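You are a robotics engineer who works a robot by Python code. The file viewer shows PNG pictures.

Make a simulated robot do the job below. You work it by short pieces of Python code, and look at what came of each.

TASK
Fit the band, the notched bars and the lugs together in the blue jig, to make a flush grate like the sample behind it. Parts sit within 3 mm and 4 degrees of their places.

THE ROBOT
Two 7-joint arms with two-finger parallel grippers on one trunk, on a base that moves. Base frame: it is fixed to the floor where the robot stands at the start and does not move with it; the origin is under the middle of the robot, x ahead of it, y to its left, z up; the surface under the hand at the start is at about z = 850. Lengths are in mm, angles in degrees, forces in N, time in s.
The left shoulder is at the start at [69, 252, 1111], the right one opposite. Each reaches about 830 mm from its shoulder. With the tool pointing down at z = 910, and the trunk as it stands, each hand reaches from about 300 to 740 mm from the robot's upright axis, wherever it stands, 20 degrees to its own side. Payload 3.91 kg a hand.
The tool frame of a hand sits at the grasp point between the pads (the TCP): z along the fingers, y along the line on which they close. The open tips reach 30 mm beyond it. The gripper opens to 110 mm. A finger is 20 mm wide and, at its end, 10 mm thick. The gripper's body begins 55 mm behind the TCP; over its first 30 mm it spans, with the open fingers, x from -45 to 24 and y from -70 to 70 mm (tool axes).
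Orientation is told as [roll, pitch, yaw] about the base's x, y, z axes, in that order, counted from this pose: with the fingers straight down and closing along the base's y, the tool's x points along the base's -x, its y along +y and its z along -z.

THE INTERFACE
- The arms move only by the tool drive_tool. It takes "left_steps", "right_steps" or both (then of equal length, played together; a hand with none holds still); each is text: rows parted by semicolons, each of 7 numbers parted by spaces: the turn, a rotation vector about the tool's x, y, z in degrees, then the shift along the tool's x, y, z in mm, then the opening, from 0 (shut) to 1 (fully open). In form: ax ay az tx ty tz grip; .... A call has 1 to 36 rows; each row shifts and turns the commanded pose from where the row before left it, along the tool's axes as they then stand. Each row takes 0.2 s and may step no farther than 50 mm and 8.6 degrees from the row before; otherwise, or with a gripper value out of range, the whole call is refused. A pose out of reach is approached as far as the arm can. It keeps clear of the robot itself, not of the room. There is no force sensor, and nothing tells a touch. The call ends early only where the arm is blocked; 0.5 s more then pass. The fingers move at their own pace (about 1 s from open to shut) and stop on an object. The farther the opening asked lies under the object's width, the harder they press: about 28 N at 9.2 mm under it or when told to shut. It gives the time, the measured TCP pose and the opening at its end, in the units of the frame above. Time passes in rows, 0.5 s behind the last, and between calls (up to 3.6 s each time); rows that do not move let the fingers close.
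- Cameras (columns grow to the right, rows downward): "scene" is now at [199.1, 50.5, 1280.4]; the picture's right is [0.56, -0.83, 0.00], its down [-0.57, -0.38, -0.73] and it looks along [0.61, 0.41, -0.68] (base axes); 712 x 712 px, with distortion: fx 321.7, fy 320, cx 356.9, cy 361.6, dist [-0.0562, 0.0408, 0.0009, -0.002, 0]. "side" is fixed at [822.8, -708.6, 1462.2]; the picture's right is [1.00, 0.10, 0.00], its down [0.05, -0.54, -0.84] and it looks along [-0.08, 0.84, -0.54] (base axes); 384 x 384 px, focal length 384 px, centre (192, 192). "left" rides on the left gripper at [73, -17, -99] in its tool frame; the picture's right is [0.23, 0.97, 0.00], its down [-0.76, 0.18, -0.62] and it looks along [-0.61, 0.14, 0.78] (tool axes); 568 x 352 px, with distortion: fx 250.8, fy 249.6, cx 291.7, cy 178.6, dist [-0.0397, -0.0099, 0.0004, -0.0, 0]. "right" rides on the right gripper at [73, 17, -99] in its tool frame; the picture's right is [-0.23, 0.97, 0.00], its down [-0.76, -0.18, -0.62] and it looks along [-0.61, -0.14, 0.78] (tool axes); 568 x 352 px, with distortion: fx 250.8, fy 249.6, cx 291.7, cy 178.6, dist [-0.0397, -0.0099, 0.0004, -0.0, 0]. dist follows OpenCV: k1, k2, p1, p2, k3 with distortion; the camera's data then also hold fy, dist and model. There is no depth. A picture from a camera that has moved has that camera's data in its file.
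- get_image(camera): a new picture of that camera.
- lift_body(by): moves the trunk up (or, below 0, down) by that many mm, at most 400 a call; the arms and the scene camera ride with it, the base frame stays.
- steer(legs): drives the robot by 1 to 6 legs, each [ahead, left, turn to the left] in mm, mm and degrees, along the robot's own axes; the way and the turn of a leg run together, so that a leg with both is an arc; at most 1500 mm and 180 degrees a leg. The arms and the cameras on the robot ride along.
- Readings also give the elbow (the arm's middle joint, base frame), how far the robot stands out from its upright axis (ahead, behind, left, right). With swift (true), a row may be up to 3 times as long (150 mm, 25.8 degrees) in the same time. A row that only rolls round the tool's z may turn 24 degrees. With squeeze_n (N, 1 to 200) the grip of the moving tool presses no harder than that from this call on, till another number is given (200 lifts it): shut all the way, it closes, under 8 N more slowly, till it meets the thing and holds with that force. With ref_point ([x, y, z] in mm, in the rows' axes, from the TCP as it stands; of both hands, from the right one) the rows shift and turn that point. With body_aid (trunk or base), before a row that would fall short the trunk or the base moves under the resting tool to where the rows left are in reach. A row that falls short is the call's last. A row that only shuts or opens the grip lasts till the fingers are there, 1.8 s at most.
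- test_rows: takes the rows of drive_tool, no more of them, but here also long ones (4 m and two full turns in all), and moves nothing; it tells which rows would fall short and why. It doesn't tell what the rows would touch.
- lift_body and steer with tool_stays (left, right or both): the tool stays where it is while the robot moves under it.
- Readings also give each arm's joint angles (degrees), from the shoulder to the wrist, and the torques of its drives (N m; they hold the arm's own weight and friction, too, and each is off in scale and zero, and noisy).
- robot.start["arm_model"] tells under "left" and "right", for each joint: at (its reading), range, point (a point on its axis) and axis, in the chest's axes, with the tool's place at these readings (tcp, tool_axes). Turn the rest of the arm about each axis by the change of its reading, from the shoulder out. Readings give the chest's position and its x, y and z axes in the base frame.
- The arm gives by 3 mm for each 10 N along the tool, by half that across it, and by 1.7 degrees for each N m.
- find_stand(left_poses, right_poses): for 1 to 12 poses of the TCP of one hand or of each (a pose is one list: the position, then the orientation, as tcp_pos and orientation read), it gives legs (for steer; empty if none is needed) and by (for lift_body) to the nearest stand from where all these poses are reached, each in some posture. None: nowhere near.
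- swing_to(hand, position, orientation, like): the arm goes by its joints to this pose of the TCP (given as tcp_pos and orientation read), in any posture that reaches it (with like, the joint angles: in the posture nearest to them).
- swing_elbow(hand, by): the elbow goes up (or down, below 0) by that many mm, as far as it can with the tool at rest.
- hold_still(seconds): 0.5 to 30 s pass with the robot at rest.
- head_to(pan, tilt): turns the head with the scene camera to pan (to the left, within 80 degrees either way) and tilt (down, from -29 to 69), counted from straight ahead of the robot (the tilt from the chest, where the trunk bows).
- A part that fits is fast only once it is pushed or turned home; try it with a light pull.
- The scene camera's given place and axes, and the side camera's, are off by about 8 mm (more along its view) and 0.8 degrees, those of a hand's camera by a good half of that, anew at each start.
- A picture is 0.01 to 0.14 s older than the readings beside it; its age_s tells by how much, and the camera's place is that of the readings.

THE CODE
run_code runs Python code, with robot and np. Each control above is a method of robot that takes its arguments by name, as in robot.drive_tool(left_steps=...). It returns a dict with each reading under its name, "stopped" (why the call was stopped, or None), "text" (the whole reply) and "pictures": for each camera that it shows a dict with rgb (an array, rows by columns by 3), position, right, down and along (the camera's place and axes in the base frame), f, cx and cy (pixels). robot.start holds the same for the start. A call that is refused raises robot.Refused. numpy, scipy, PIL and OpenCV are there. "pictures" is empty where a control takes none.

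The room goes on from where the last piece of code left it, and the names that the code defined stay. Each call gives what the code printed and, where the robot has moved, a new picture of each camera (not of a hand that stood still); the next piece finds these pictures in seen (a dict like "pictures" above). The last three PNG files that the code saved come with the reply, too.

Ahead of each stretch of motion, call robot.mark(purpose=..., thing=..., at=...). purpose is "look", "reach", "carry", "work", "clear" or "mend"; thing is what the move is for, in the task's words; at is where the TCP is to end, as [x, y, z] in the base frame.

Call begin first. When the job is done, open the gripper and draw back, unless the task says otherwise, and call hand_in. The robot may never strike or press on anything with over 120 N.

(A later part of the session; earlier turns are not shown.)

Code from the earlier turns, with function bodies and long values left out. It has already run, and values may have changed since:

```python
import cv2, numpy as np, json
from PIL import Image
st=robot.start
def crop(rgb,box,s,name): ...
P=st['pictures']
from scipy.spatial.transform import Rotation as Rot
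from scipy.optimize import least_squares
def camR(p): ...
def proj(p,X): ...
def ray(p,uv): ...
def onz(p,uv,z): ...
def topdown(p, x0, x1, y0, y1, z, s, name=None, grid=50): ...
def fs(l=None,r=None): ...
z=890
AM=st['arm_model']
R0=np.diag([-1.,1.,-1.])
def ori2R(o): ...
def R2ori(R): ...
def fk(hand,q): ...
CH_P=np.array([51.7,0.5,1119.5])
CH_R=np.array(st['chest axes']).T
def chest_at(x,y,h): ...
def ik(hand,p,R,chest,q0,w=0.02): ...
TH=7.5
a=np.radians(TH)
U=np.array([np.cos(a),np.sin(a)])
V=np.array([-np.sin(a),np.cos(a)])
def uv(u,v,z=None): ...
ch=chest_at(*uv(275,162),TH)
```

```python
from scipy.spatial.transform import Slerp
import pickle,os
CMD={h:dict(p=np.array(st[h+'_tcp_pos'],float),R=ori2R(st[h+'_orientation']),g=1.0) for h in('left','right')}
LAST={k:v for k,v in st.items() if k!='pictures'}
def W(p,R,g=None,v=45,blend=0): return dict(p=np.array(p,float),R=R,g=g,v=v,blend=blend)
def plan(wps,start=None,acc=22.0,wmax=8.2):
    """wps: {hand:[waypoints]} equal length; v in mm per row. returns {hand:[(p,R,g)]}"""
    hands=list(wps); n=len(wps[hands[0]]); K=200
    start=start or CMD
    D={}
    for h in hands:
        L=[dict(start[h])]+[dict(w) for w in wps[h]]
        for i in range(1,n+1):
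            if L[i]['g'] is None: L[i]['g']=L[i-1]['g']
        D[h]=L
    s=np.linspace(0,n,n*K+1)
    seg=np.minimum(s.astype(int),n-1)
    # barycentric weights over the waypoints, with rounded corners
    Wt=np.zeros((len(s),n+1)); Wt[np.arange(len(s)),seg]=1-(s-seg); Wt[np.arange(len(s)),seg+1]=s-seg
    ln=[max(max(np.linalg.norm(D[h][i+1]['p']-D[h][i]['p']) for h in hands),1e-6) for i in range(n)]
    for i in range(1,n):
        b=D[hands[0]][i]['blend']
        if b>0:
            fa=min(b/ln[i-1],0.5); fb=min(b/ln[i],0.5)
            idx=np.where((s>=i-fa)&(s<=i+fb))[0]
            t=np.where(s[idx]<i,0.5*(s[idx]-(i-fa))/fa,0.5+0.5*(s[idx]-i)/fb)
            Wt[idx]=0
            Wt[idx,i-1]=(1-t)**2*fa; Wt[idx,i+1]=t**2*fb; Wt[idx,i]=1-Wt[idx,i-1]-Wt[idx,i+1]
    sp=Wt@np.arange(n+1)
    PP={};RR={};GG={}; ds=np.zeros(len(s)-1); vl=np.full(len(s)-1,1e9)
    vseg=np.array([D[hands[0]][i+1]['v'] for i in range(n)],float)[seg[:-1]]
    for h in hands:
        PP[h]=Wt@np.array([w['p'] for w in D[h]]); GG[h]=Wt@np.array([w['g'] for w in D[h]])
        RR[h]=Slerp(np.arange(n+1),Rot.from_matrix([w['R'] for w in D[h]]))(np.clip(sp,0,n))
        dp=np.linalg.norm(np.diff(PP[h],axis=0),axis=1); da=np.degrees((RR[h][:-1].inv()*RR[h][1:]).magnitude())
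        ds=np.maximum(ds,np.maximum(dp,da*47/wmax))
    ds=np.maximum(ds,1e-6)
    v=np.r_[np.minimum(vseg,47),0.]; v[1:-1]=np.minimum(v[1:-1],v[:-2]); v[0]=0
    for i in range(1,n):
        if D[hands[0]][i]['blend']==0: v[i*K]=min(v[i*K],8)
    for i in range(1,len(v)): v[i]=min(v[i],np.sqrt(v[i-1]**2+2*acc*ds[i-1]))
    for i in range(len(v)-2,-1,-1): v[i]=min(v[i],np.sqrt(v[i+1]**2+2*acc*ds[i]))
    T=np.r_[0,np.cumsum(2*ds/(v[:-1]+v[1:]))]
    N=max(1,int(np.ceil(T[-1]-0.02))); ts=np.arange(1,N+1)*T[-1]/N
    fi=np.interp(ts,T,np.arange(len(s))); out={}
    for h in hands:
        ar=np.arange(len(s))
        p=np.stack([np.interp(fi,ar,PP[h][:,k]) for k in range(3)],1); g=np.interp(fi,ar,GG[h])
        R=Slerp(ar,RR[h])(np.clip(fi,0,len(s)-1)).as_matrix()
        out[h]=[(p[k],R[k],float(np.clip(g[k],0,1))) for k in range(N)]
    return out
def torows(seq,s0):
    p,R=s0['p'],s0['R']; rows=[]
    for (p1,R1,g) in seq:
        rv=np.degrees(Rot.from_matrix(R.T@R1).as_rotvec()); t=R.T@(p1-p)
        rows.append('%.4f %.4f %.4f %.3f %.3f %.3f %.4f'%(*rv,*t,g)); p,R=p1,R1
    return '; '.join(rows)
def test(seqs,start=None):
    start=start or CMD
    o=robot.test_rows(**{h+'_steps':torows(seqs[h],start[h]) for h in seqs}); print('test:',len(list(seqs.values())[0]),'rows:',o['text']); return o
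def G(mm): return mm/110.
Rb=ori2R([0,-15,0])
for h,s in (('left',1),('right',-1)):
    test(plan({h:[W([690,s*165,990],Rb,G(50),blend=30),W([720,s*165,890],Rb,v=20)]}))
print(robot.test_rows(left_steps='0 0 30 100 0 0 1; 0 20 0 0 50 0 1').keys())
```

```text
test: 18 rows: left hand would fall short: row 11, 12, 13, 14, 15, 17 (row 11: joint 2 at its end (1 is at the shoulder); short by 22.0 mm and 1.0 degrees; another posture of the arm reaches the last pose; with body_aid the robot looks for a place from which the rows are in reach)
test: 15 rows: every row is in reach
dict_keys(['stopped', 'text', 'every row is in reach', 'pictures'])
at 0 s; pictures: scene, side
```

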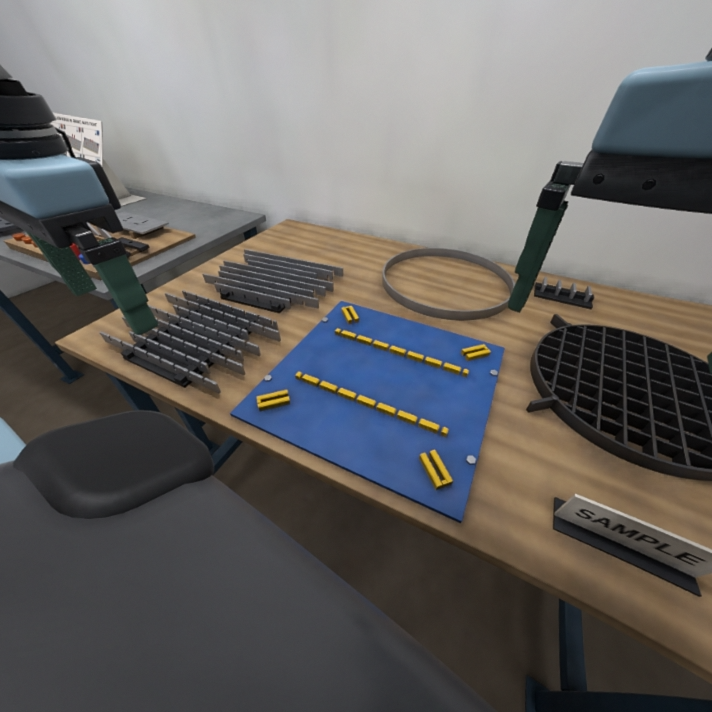

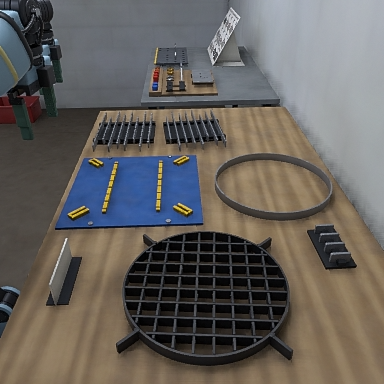

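```python
LOG=[]
def rec(o,tag=''):
    global LAST
    for k,v in o.items():
        if k!='pictures': LAST[k]=v
    return o
def show(o=None):
    o=o or LAST
    for k in ('stopped','time','left_tcp_pos','left_orientation','left_opening','right_tcp_pos','right_orientation','right_opening','robot x, y, heading','left_joint angles','right_joint angles','chest position'):
        if k in o: print(k,o[k],end=' | ')
    print()
def snap(cams,tag):
    out={}
    for c in cams:
        o=robot.get_image(camera=c); p=dict(o['pictures'][c]); p['cam']=c; p['tag']=tag
        p['read']={k:v for k,v in LAST.items() if k not in('text','arm_model')}
        p['read'].update({k:v for k,v in o.items() if k not in('pictures','text')})
        LOG.append(p); out[c]=p
    return out
for c in P:
    p=dict(P[c]); p['cam']=c; p['tag']='start'; p['read']={k:v for k,v in st.items() if k not in('pictures','text','arm_model')}; LOG.append(p)
def leg_to(x,y,h):
    x0,y0,h0=LAST['robot x, y, heading']; th=np.radians(h-h0); d=np.array([x-x0,y-y0]); a=-np.radians(h0)-th/2
    d=np.array([[np.cos(a),-np.sin(a)],[np.sin(a),np.cos(a)]])@d/np.sinc(th/2/np.pi)
    return [float(d[0]),float(d[1]),float(h-h0)]
print(fk('left',AM['right']['at'])[0],AM['right']['tcp'])
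tgt=uv(275,162); lg=leg_to(*tgt,TH); print(tgt,lg)
robot.mark(purpose='reach',thing='band',at=[float(x) for x in uv(995,327,890)])
o=rec(robot.steer(legs=[lg])); print(o['text'])
S1=snap(['scene','left','right','side'],'stand1')
```

```text
[307.64 -11.28 229.87] [307.6, 11.4, 229.9]
[251.5  196.51] [265.2010399710166, 180.16609776771068, 7.4]
time: 2.6
left_tcp_pos: [474.3, 642.6, 1122.6]
left_orientation: [0.0, 0.0, 7.5]
left_opening: 110.1
left_joint angles: [64.1, 120.1, -8.4, 128.7, 127.9, -96.1, 29.1]
left_joint torques: [2.98, 8.88, 4.92, -5.01, -0.09, -0.09, 0.04]
left_elbow: [182.7, 734.7, 1260.9]
right_tcp_pos: [682.0, 264.0, 1172.3]
right_orientation: [0.0, 0.0, 7.5]
right_opening: 110.1
right_joint angles: [137.6, 6.5, -68.4, 84.5, 107.9, -114.2, 85.5]
right_joint torques: [19.53, 0.19, 5.56, -1.52, 0.08, 0.21, -0.22]
right_elbow: [668.9, -11.7, 1228.8]
trunk travel left (down, up): [-375.0, 139.0]
robot x, y, heading: [256.3, 196.9, 7.4]
stands out: [483.0, 299.0, 622.0, 331.0]
chest position: [306.2, 203.3, 1119.9]
chest axes: [[0.8672, 0.1146, -0.4846], [-0.1311, 0.9914, -0.0001], [0.4804, 0.0637, 0.8747]]
head pan, tilt: [33.9, 43.0]
at 3 s; pictures: scene, right, left, side
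```

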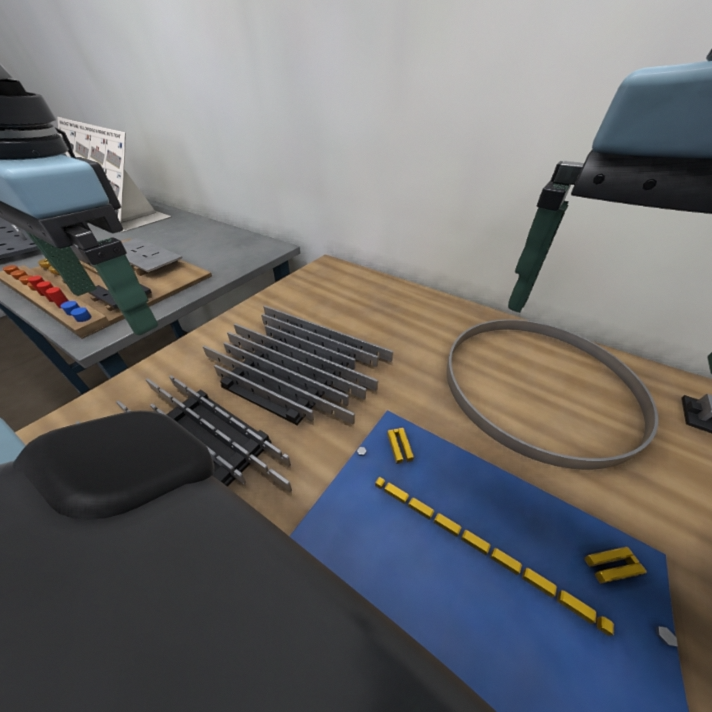

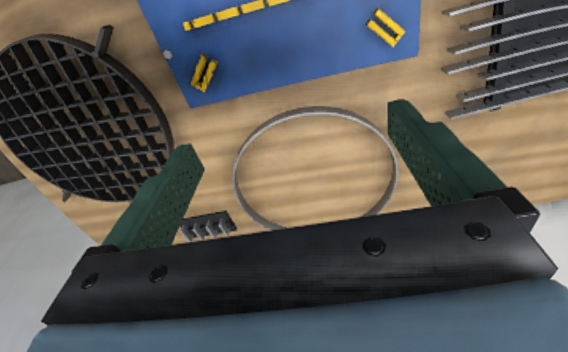

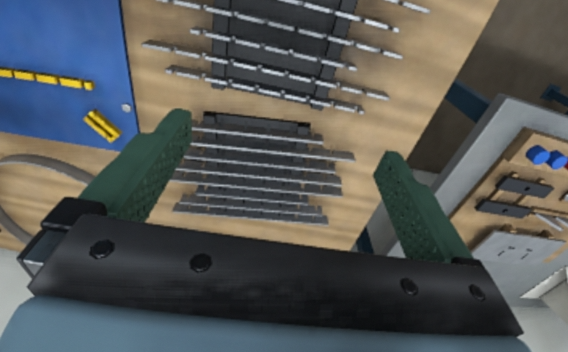

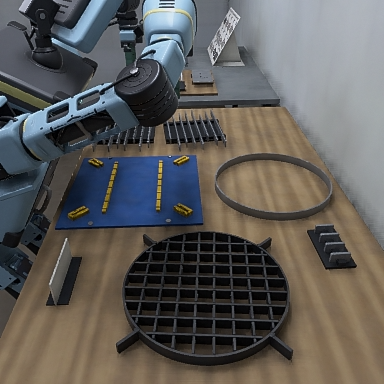

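```python
crop(S1['scene']['rgb'],(340,400,700,660),4,'a.png')
crop(S1['scene']['rgb'],(110,295,400,500),5,'b.png')
crop(S1['left']['rgb'],(130,0,440,235),4.5,'c.png')
```

```text
at 3 s; pictures: a.png, b.png, c.png
```

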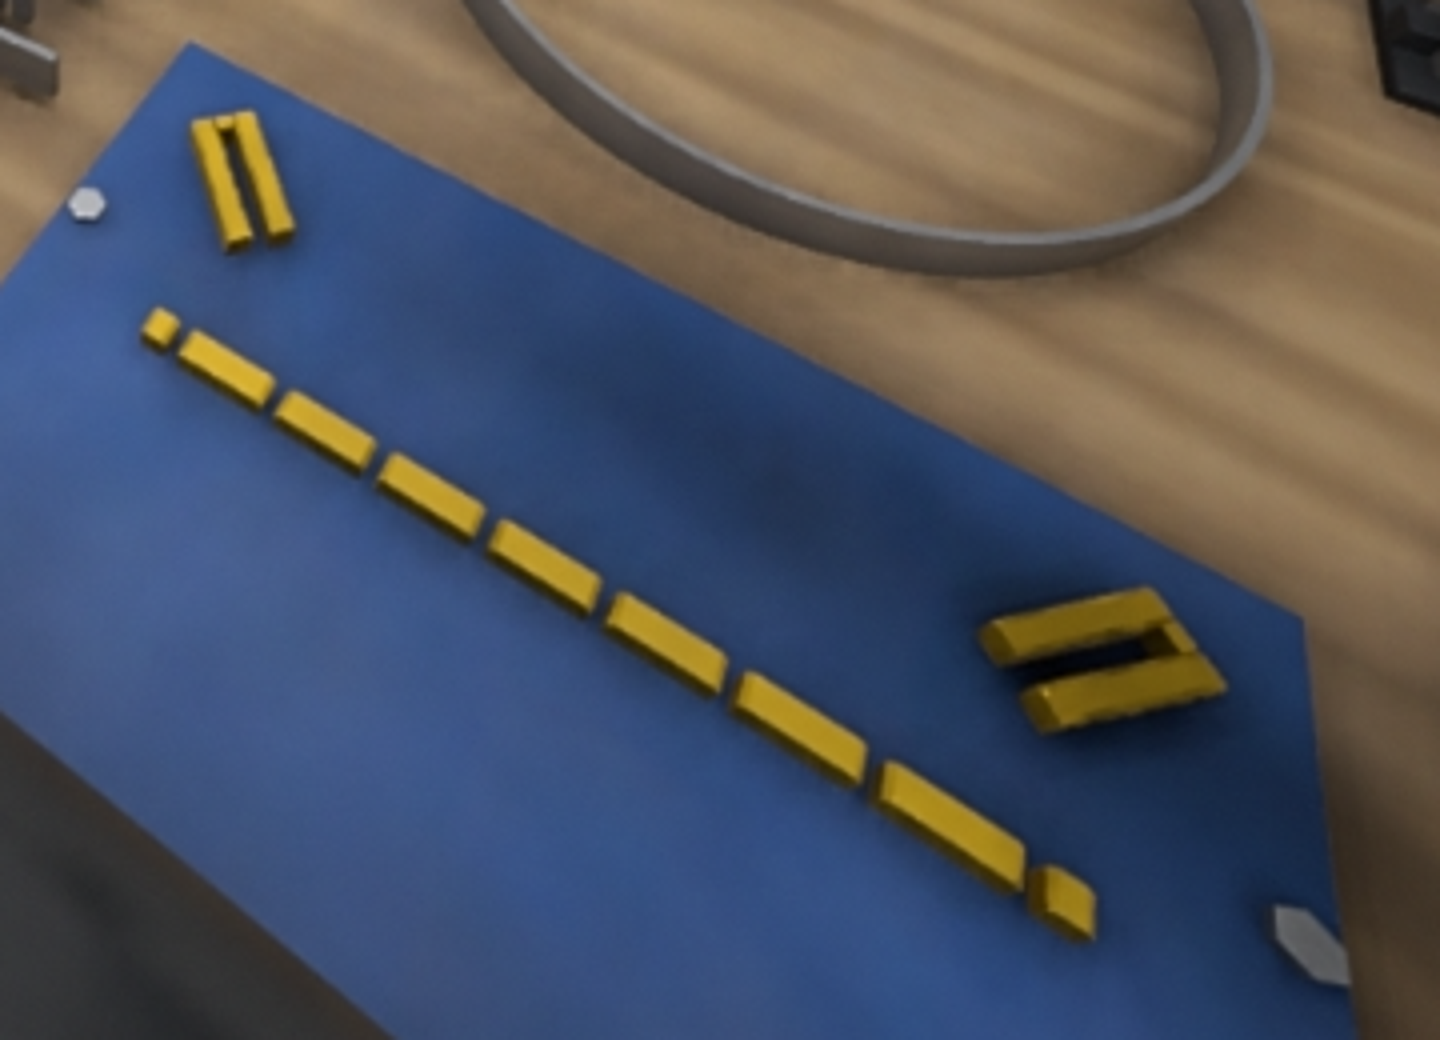

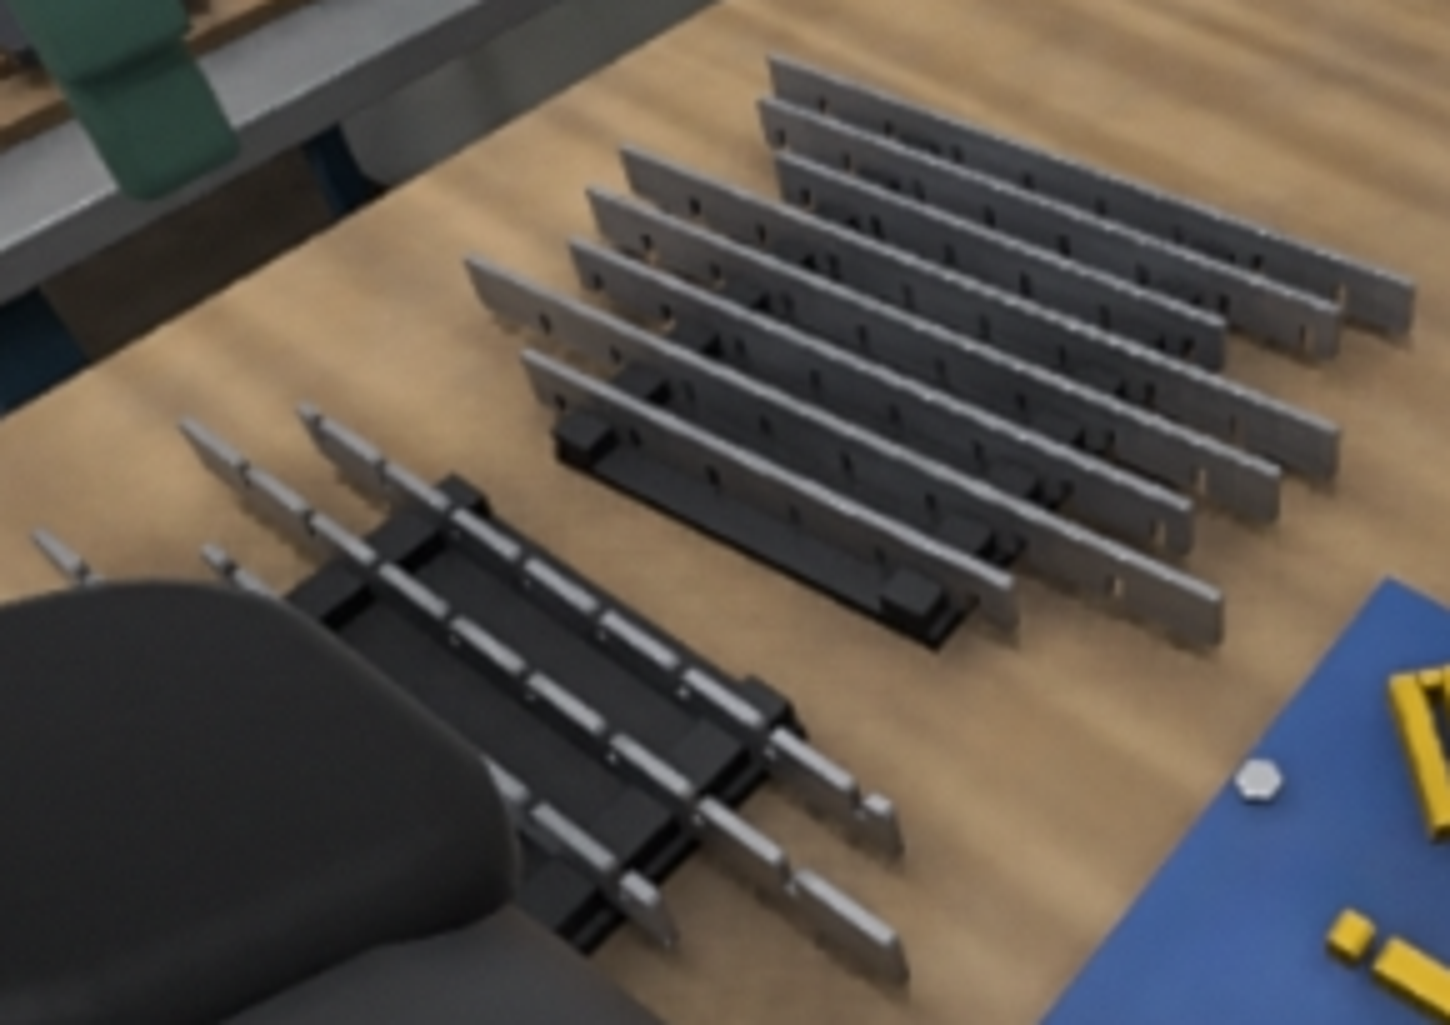

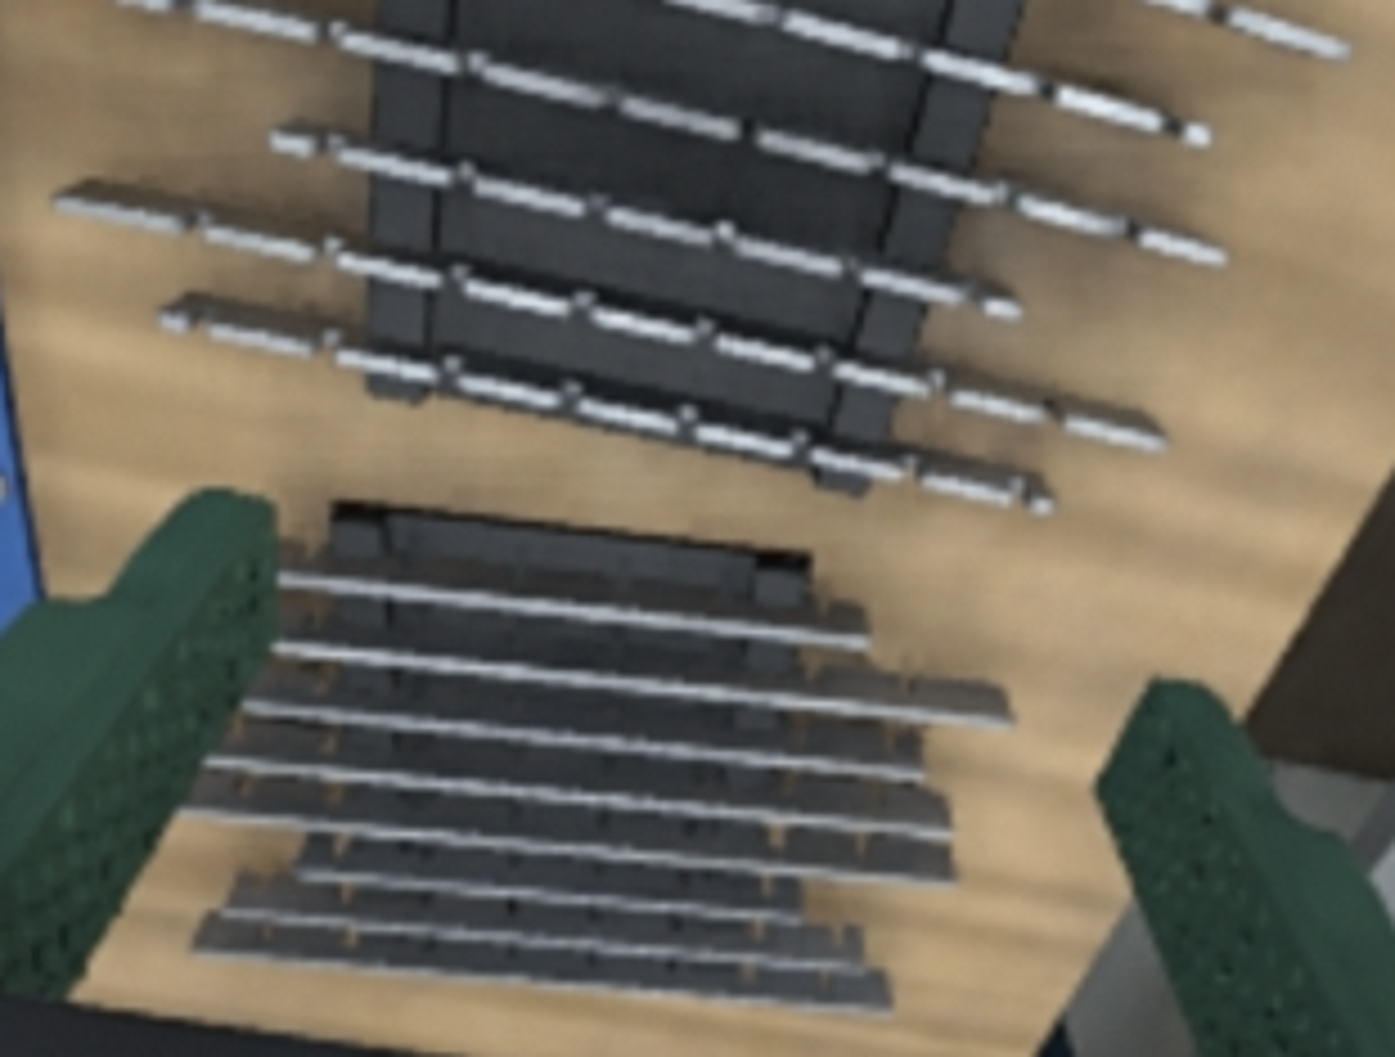

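```python
def rectify(p,c,yaw,ur,vr,z,s,grid=10,lab=50):
    us=np.arange(ur[1],ur[0],-1/s); vs=np.arange(vr[1],vr[0],-1/s)
    A,B=np.meshgrid(us,vs,indexing='ij'); cs,sn=np.cos(np.radians(yaw)),np.sin(np.radians(yaw))
    Wp=np.stack([c[0]+cs*A-sn*B,c[1]+sn*A+cs*B,np.full_like(A,z)],-1)
    q=proj(p,Wp).astype(np.float32); dd=(Wp-p['position'])@camR(p).T
    q[(dd[...,2]<=1)|((dd[...,0]**2+dd[...,1]**2)>2.6*dd[...,2]**2)]=-100
    im=cv2.remap(p['rgb'],q[...,0],q[...,1],cv2.INTER_CUBIC)
    if grid:
        for u in np.arange(np.ceil(ur[0]/grid)*grid,ur[1],grid):
            r=int(round((ur[1]-u)*s))
            if u%lab==0: cv2.putText(im,str(int(u)),(2,r+4),0,0.45,(255,255,255),1)
            for v in np.arange(np.ceil(vr[0]/grid)*grid,vr[1],grid):
                cc=int(round((vr[1]-v)*s))
                if u%lab==0 and v%lab==0: cv2.drawMarker(im,(cc,r),(255,0,0),cv2.MARKER_CROSS,9,1)
                else: cv2.circle(im,(cc,r),0,(255,60,60),-1)
        for v in np.arange(np.ceil(vr[0]/lab)*lab,vr[1],lab):
            cv2.putText(im,str(int(v)),(int(round((vr[1]-v)*s))-12,12),0,0.45,(255,255,255),1)
    return im
def save(im,n): Image.fromarray(im).save(n)
save(rectify(P['scene'],(568,242),7.4,(-210,210),(-210,210),863,3),'a.png')
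save(rectify(S1['scene'],(568,242),7.4,(0,600),(-260,260),863,2),'b.png')
for p in LOG:
    if p['cam'] in('left','right'):
        h=p['cam']; r=p['read']; R=ori2R(r[h+'_orientation'])
        print(h,p['tag'],R.T@(p['position']-r[h+'_tcp_pos']),(camR(p)@R).round(4).ravel())
```

```text
right start [ 73.2  17.2 -96.6] [-0.23  0.97  0.   -0.76 -0.18 -0.62 -0.61 -0.14  0.78]
left start [ 72.53 -18.7  -99.03] [ 0.23  0.97 -0.   -0.76  0.18 -0.62 -0.61  0.14  0.78]
left stand1 [ 74.09 -14.96 -97.  ] [ 0.23  0.97 -0.   -0.76  0.18 -0.62 -0.61  0.14  0.78]
right stand1 [ 73.33  16.82 -98.3 ] [-0.23  0.97 -0.   -0.76 -0.18 -0.62 -0.61 -0.14  0.78]
at 3 s; pictures: a.png, b.png
```

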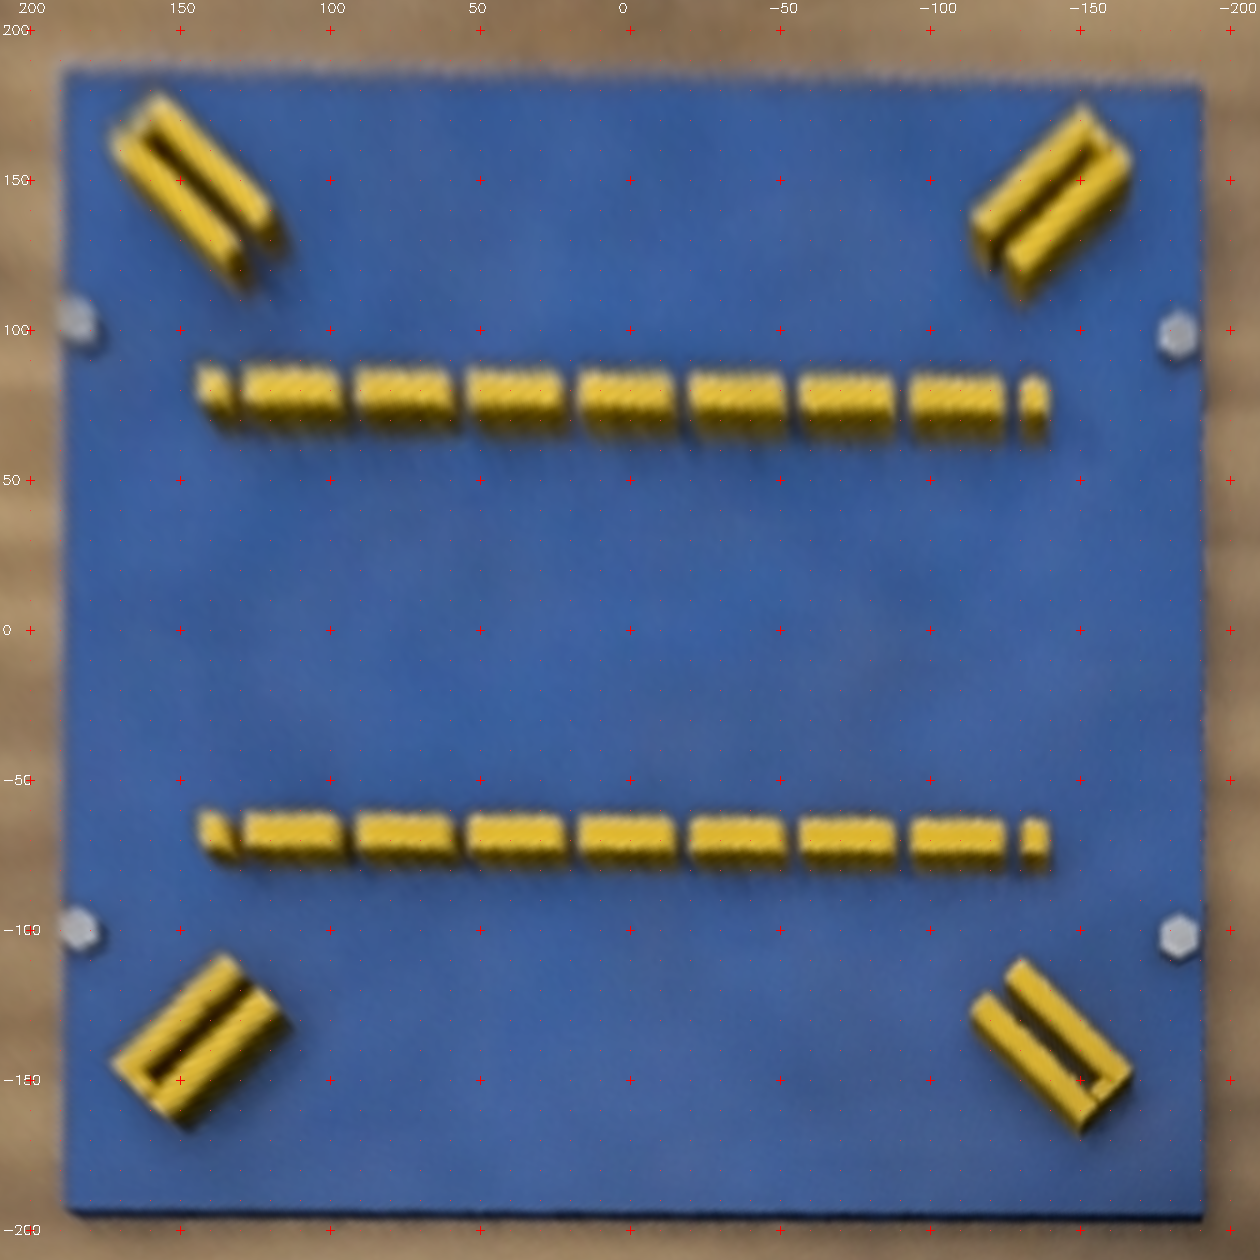

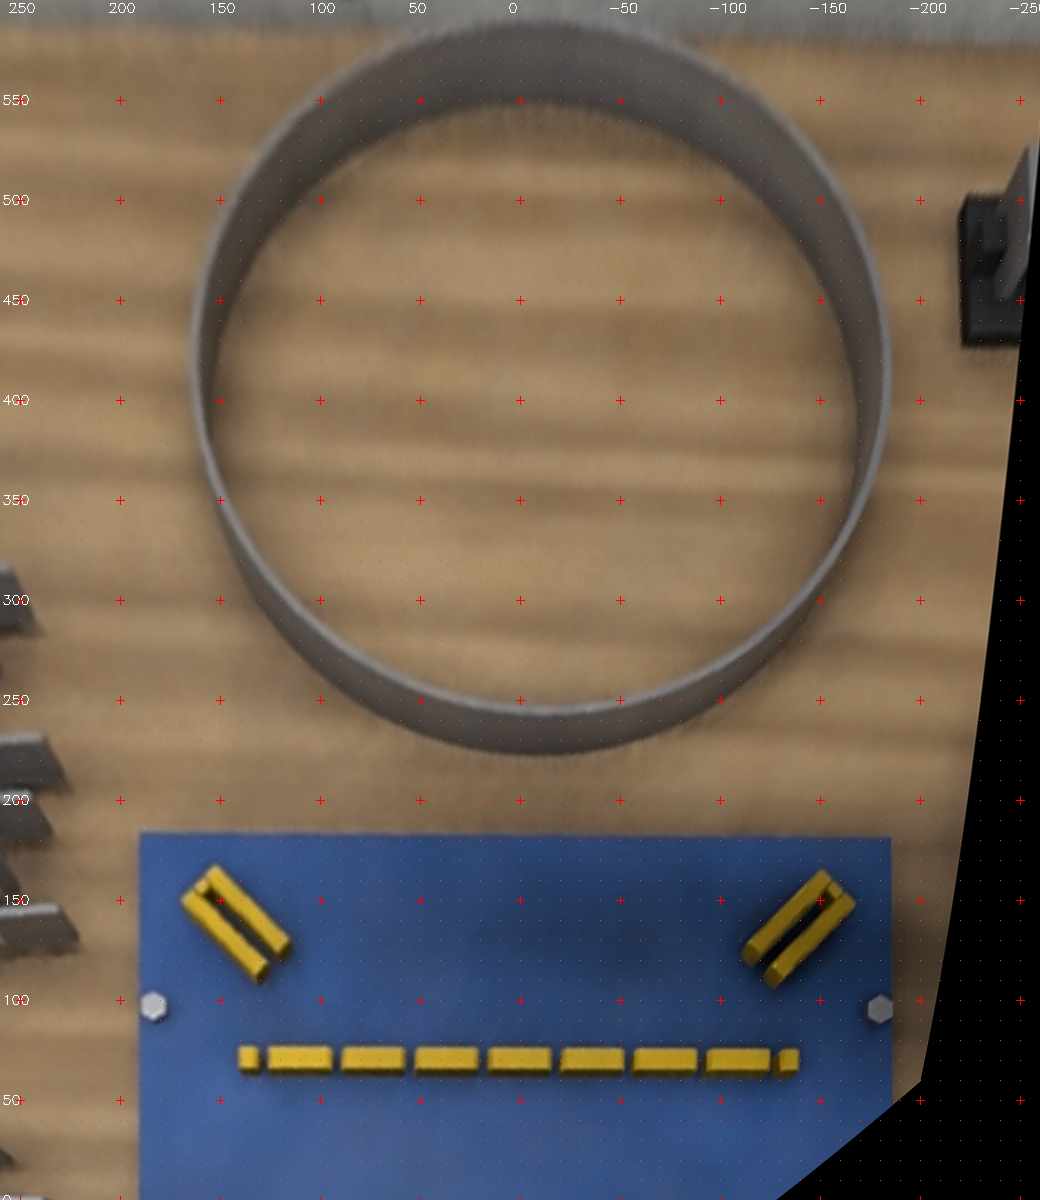

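```python
src=r'''
from scipy.ndimage import map_coordinates
def rotz2(a): a=np.radians(a); return np.array([[np.cos(a),-np.sin(a)],[np.sin(a),np.cos(a)]])
def jig_boxes(q):
    # rows: cx,cy,yaw,hu,hv,z0,z1
    B=[]; p=q['pitch']; zp=q['zp']
    B.append([0,0,0,q['ph'],q['ph'],q['zt'],zp])
    for su in(-1,1):
        for k in range(-3,4): B.append([su*q['co'],k*p,0,q['cw']/2,(p-q['slot'])/2,zp,zp+q['chh']])
        for s in(-1,1): B.append([su*q['co'],s*(3.5*p+q['slot']/2+q['ce']/2),0,q['cw']/2,q['ce']/2,zp,zp+q['chh']])
    for a in(45,135,225,315):
        Rz=rotz2(a)
        for s in(-1,1):
            c=Rz@[(q['r0']+q['r1'])/2,s*(q['pg']+q['pw'])/2]; B.append([c[0],c[1],a,(q['r1']-q['r0'])/2,q['pw']/2,zp,zp+q['phh']])
        c=Rz@[q['r1']-q['pe']/2,0]; B.append([c[0],c[1],a,q['pe']/2,q['pg']/2,zp,zp+q['phh']])
    B=np.array(B,float); B[:,:2]=B[:,:2]@rotz2(q['jth']).T+[q['jx'],q['jy']]; B[:,2]+=q['jth']
    return B
JT=['plate']+['y']*18+['y','y','e']*4
def box_samples(B,types,step=4.0,margin=1.5):
    S=[] # box, lu, lv, lz, nu, nv
    for i,(b,t) in enumerate(zip(B,types)):
        if t is None: continue
        for lz in(1,0):
            if lz==0 and t not in('y',): continue
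            for nu,nv in((1,0),(-1,0),(0,1),(0,-1)):
                if t=='e' and (nv!=0): continue
                h=b[4] if nu else b[3]; st_=step*(3 if t=='plate' else 1)
                n=max(1,int(2*(h-margin)/st_)+1); ts=np.linspace(-1,1,n)*(max(h-margin,0)/h) if n>1 else [0]
                for s in ts: S.append([i,nu if nu else s,nv if nv else s,lz,nu,nv])
    return np.array(S,float)
def box_pts(B,S):
    b=B[S[:,0].astype(int)]; a=np.radians(b[:,2]); c,s=np.cos(a),np.sin(a); u=S[:,1]*b[:,3]; v=S[:,2]*b[:,4]
    X=np.stack([b[:,0]+c*u-s*v,b[:,1]+s*u+c*v,b[:,5]+S[:,3]*(b[:,6]-b[:,5])],1)
    N=np.stack([c*S[:,4]-s*S[:,5],s*S[:,4]+c*S[:,5],0*c],1)
    return X,N
def occl_boxes(C,X,B,eps=0.15):
    hit=np.zeros(len(X),bool)
    for b in B:
        Rz=rotz2(b[2]); o=np.r_[(C[:2]-b[:2])@Rz,C[2]-(b[5]+b[6])/2]; e=np.c_[(X[:,:2]-b[:2])@Rz,X[:,2]-(b[5]+b[6])/2]
        d=e-o; d[np.abs(d)<1e-9]=1e-9; h=np.array([b[3],b[4],(b[6]-b[5])/2])-eps
        t1=(-h-o)/d; t2=(h-o)/d; tn=np.minimum(t1,t2).max(1); tf=np.maximum(t1,t2).min(1)
        hit|=(tn<tf)&(tn<1)&(tf>0)
    return hit
def occl_band(C,X,bd,eps=0.3):
    cx,cy,Ri,Ro,z0,z1=bd[:6]; hit=np.zeros(len(X),bool); d=X-C; o=C[:2]-[cx,cy]
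    for r in(Ri+eps,Ro-eps):
        a=(d[:,:2]**2).sum(1); b=2*d[:,:2]@o; c=o@o-r*r; D=b*b-4*a*c; ok=D>0
        for s in(-1,1):
            t=(-b+s*np.sqrt(np.maximum(D,0)))/(2*a); z=C[2]+t*d[:,2]
            hit|=ok&(t>0)&(t<1)&(z>z0+eps)&(z<z1-eps)
    return hit
def band_samples(n=120):
    return np.array([[a,io,lz] for a in np.arange(n)*2*np.pi/n for io in(-1,1) for lz in(0,1)])
def band_pts(bd,S):
    cx,cy,Ri,Ro,z0,z1=bd[:6]; r=np.where(S[:,1]>0,Ro,Ri); c,s=np.cos(S[:,0]),np.sin(S[:,0])
    z=z0+S[:,2]*(z1-z0)
    if len(bd)>6: z=z+bd[6]*r*c+bd[7]*r*s
    return np.stack([cx+r*c,cy+r*s,z],1),np.stack([c*S[:,1],s*S[:,1],0*c],1)
def cam_adj(p,m=None,e=None):
    R=camR(p); pos=np.array(p['position'],float)
    if m is not None:
        pos=pos+np.asarray(m[:3])@R; R=Rot.from_rotvec(np.radians(m[3:6])).as_matrix().T@R
    if e is not None:
        pos=pos+e[:3]; R=R@Rot.from_rotvec(np.radians(e[3:6])).as_matrix().T
    o=dict(p); o['position']=pos; o['right'],o['down'],o['along']=R
    return o
def infront(p,X,lim=2.3):
    dd=(X-p['position'])@camR(p).T
    return (dd[:,2]>5)&((dd[:,0]**2+dd[:,1]**2)<lim*dd[:,2]**2)
def img_normals(p,X,N,top):
    T=np.cross([0,0,1.],N); u=proj(p,X); t=proj(p,X+0.1*T)-u; t/=np.linalg.norm(t,axis=1,keepdims=True)
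    n=np.stack([t[:,1],-t[:,0]],1)
    w=proj(p,X+0.1*np.where(top[:,None],N,[0,0,-1.]))-u
    sg=np.sign((w*n).sum(1)); return u,n*sg[:,None]
def search(img,u,n,rng,sig=0.6,prior=None):
    # img: scalar, falls along +n. returns offset, strength
    ts=np.arange(-rng-2,rng+2.01,0.25); t=np.stack([-n[:,1],n[:,0]],1); prof=0
    for k in(-0.8,0,0.8):
        Q=u[:,None,:]+ts[None,:,None]*n[:,None,:]+k*t[:,None,:]
        prof=prof+map_coordinates(img,[Q[...,1],Q[...,0]],order=3,mode='nearest',prefilter=False)/3
    from scipy.ndimage import gaussian_filter1d
    g=-gaussian_filter1d(prof,sig/0.25,axis=1,order=1,mode='nearest')/0.25
    pk=np.zeros_like(g,bool); pk[:,1:-1]=(g[:,1:-1]>=g[:,:-2])&(g[:,1:-1]>g[:,2:]); pk&=(np.abs(ts)<=rng)[None]
    sc=np.where(pk,g*np.exp(-0.5*(ts/(prior or rng))**2)[None],-1e9); i=np.clip(sc.argmax(1),1,len(ts)-2); ar=np.arange(len(u))
    a,b,c=g[ar,i-1],g[ar,i],g[ar,i+1]; off=ts[i]+0.25*np.clip(0.5*(a-c)/np.minimum(a-2*b+c,-1e-9),-1,1)
    return off,np.where(sc[ar,i]>0,b,0)
def chans(p):
    if 'ch' not in p:
        from scipy.ndimage import spline_filter
        f=p['rgb'].astype(float); Y=f@[.299,.587,.114]
        p['ch']={k:spline_filter(v,3) for k,v in dict(Y=Y,RB=f[...,0]-f[...,2],BR=f[...,2]-f[...,0],B=f[...,2],R=f[...,0],nY=-Y,nR=-f[...,0]).items()}
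    return p['ch']
def col(p,u):
    h,w=p['rgb'].shape[:2]; return p['rgb'][np.clip(np.round(u[:,1]).astype(int),0,h-1),np.clip(np.round(u[:,0]).astype(int),0,w-1)].astype(float)
def robot_mask(p):
    if 'mask' in p: return p['mask']
    f=cv2.GaussianBlur(p['rgb'],(0,0),0.8).astype(float); R,Gc,B=f[...,0],f[...,1],f[...,2]
    m=((Gc>R*1.2+2)&(Gc>B*1.08+1)).astype(np.uint8)
    m=cv2.morphologyEx(m,cv2.MORPH_OPEN,np.ones((3,3),np.uint8))
    if p['cam']=='left': cv2.fillPoly(m,[np.array([[28,292],[50,205],[105,197],[108,214],[300,238],[480,257],[525,335],[568,352],[0,352]])],1)
    if p['cam']=='right': cv2.fillPoly(m,[np.array([[42,322],[86,247],[300,222],[478,197],[482,186],[525,186],[560,272],[568,300],[568,352],[0,352]])],1)
    for poly in p.get('polys',[]): cv2.fillPoly(m,[np.array(poly)],1)
    m=cv2.dilate(m,np.ones((7,7),np.uint8)); m[:3]=1; m[-3:]=1; m[:,:3]=1; m[:,-3:]=1
    p['mask']=m; return m
def unmasked(p,u):
    m=robot_mask(p); h,w=m.shape
    return m[np.clip(np.round(u[:,1]).astype(int),0,h-1),np.clip(np.round(u[:,0]).astype(int),0,w-1)]==0
def draw(p,items,box,s,name=None):
    im=np.array(Image.fromarray(p['rgb']).crop(box).resize((int((box[2]-box[0])*s),int((box[3]-box[1])*s)),Image.BICUBIC))
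    for u,c in items:
        for x,y in u:
            if np.isfinite(x) and abs(x)<5000 and abs(y)<5000: cv2.circle(im,(int(round(((x+0.5-box[0])*s-0.5)*16)),int(round(((y+0.5-box[1])*s-0.5)*16))),16,c,-1,cv2.LINE_AA,4)
    if name: save(im,name)
    return im
'''
open('lib1.py','w').write(src); exec(src)
Q=dict(jx=566,jy=243,jth=7.2,zp=856,zt=850,ph=191,pitch=36.3,co=72.6,cw=10,chh=8,slot=5.4,ce=8.5,r0=172,r1=224,pw=8,pg=7.5,phh=10,pe=6,bx=962,by=288,bRo=168,bt=4,bh=25)
# coarse points: plate corners (su,sv) and bolts
pts={0:{},1:{},2:{},3:{},4:{},5:{},6:{},7:{}}
print([(i,p['cam'],p['tag']) for i,p in enumerate(LOG)])
B=jig_boxes(Q); S=box_samples(B,JT); X,N=box_pts(B,S)
ims=[]
for i in (0,1,2,3,4,5,6):
    p=LOG[i]; ok=infront(p,X); Xb,_=band_pts([Q['bx'],Q['by'],164,168,850,875],band_samples())
    im=draw(p,[(proj(p,X[ok&(S[:,3]==1)]),(255,0,0)),(proj(p,Xb[infront(p,Xb)]),(0,255,0))],(0,0,712,712),1)
    ims.append(im[150:650] if p['cam']=='scene' else im[:500])
save(np.vstack([np.hstack(ims[:2]),np.hstack(ims[2:4])]),'a.png'); save(np.vstack([np.hstack(ims[4:6]),np.hstack([ims[6],ims[6]*0])]),'b.png')
```

```text
[(0, 'scene', 'start'), (1, 'right', 'start'), (2, 'left', 'start'), (3, 'side', 'start'), (4, 'scene', 'stand1'), (5, 'left', 'stand1'), (6, 'right', 'stand1'), (7, 'side', 'stand1')]
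at 3 s; pictures: a.png, b.png
```

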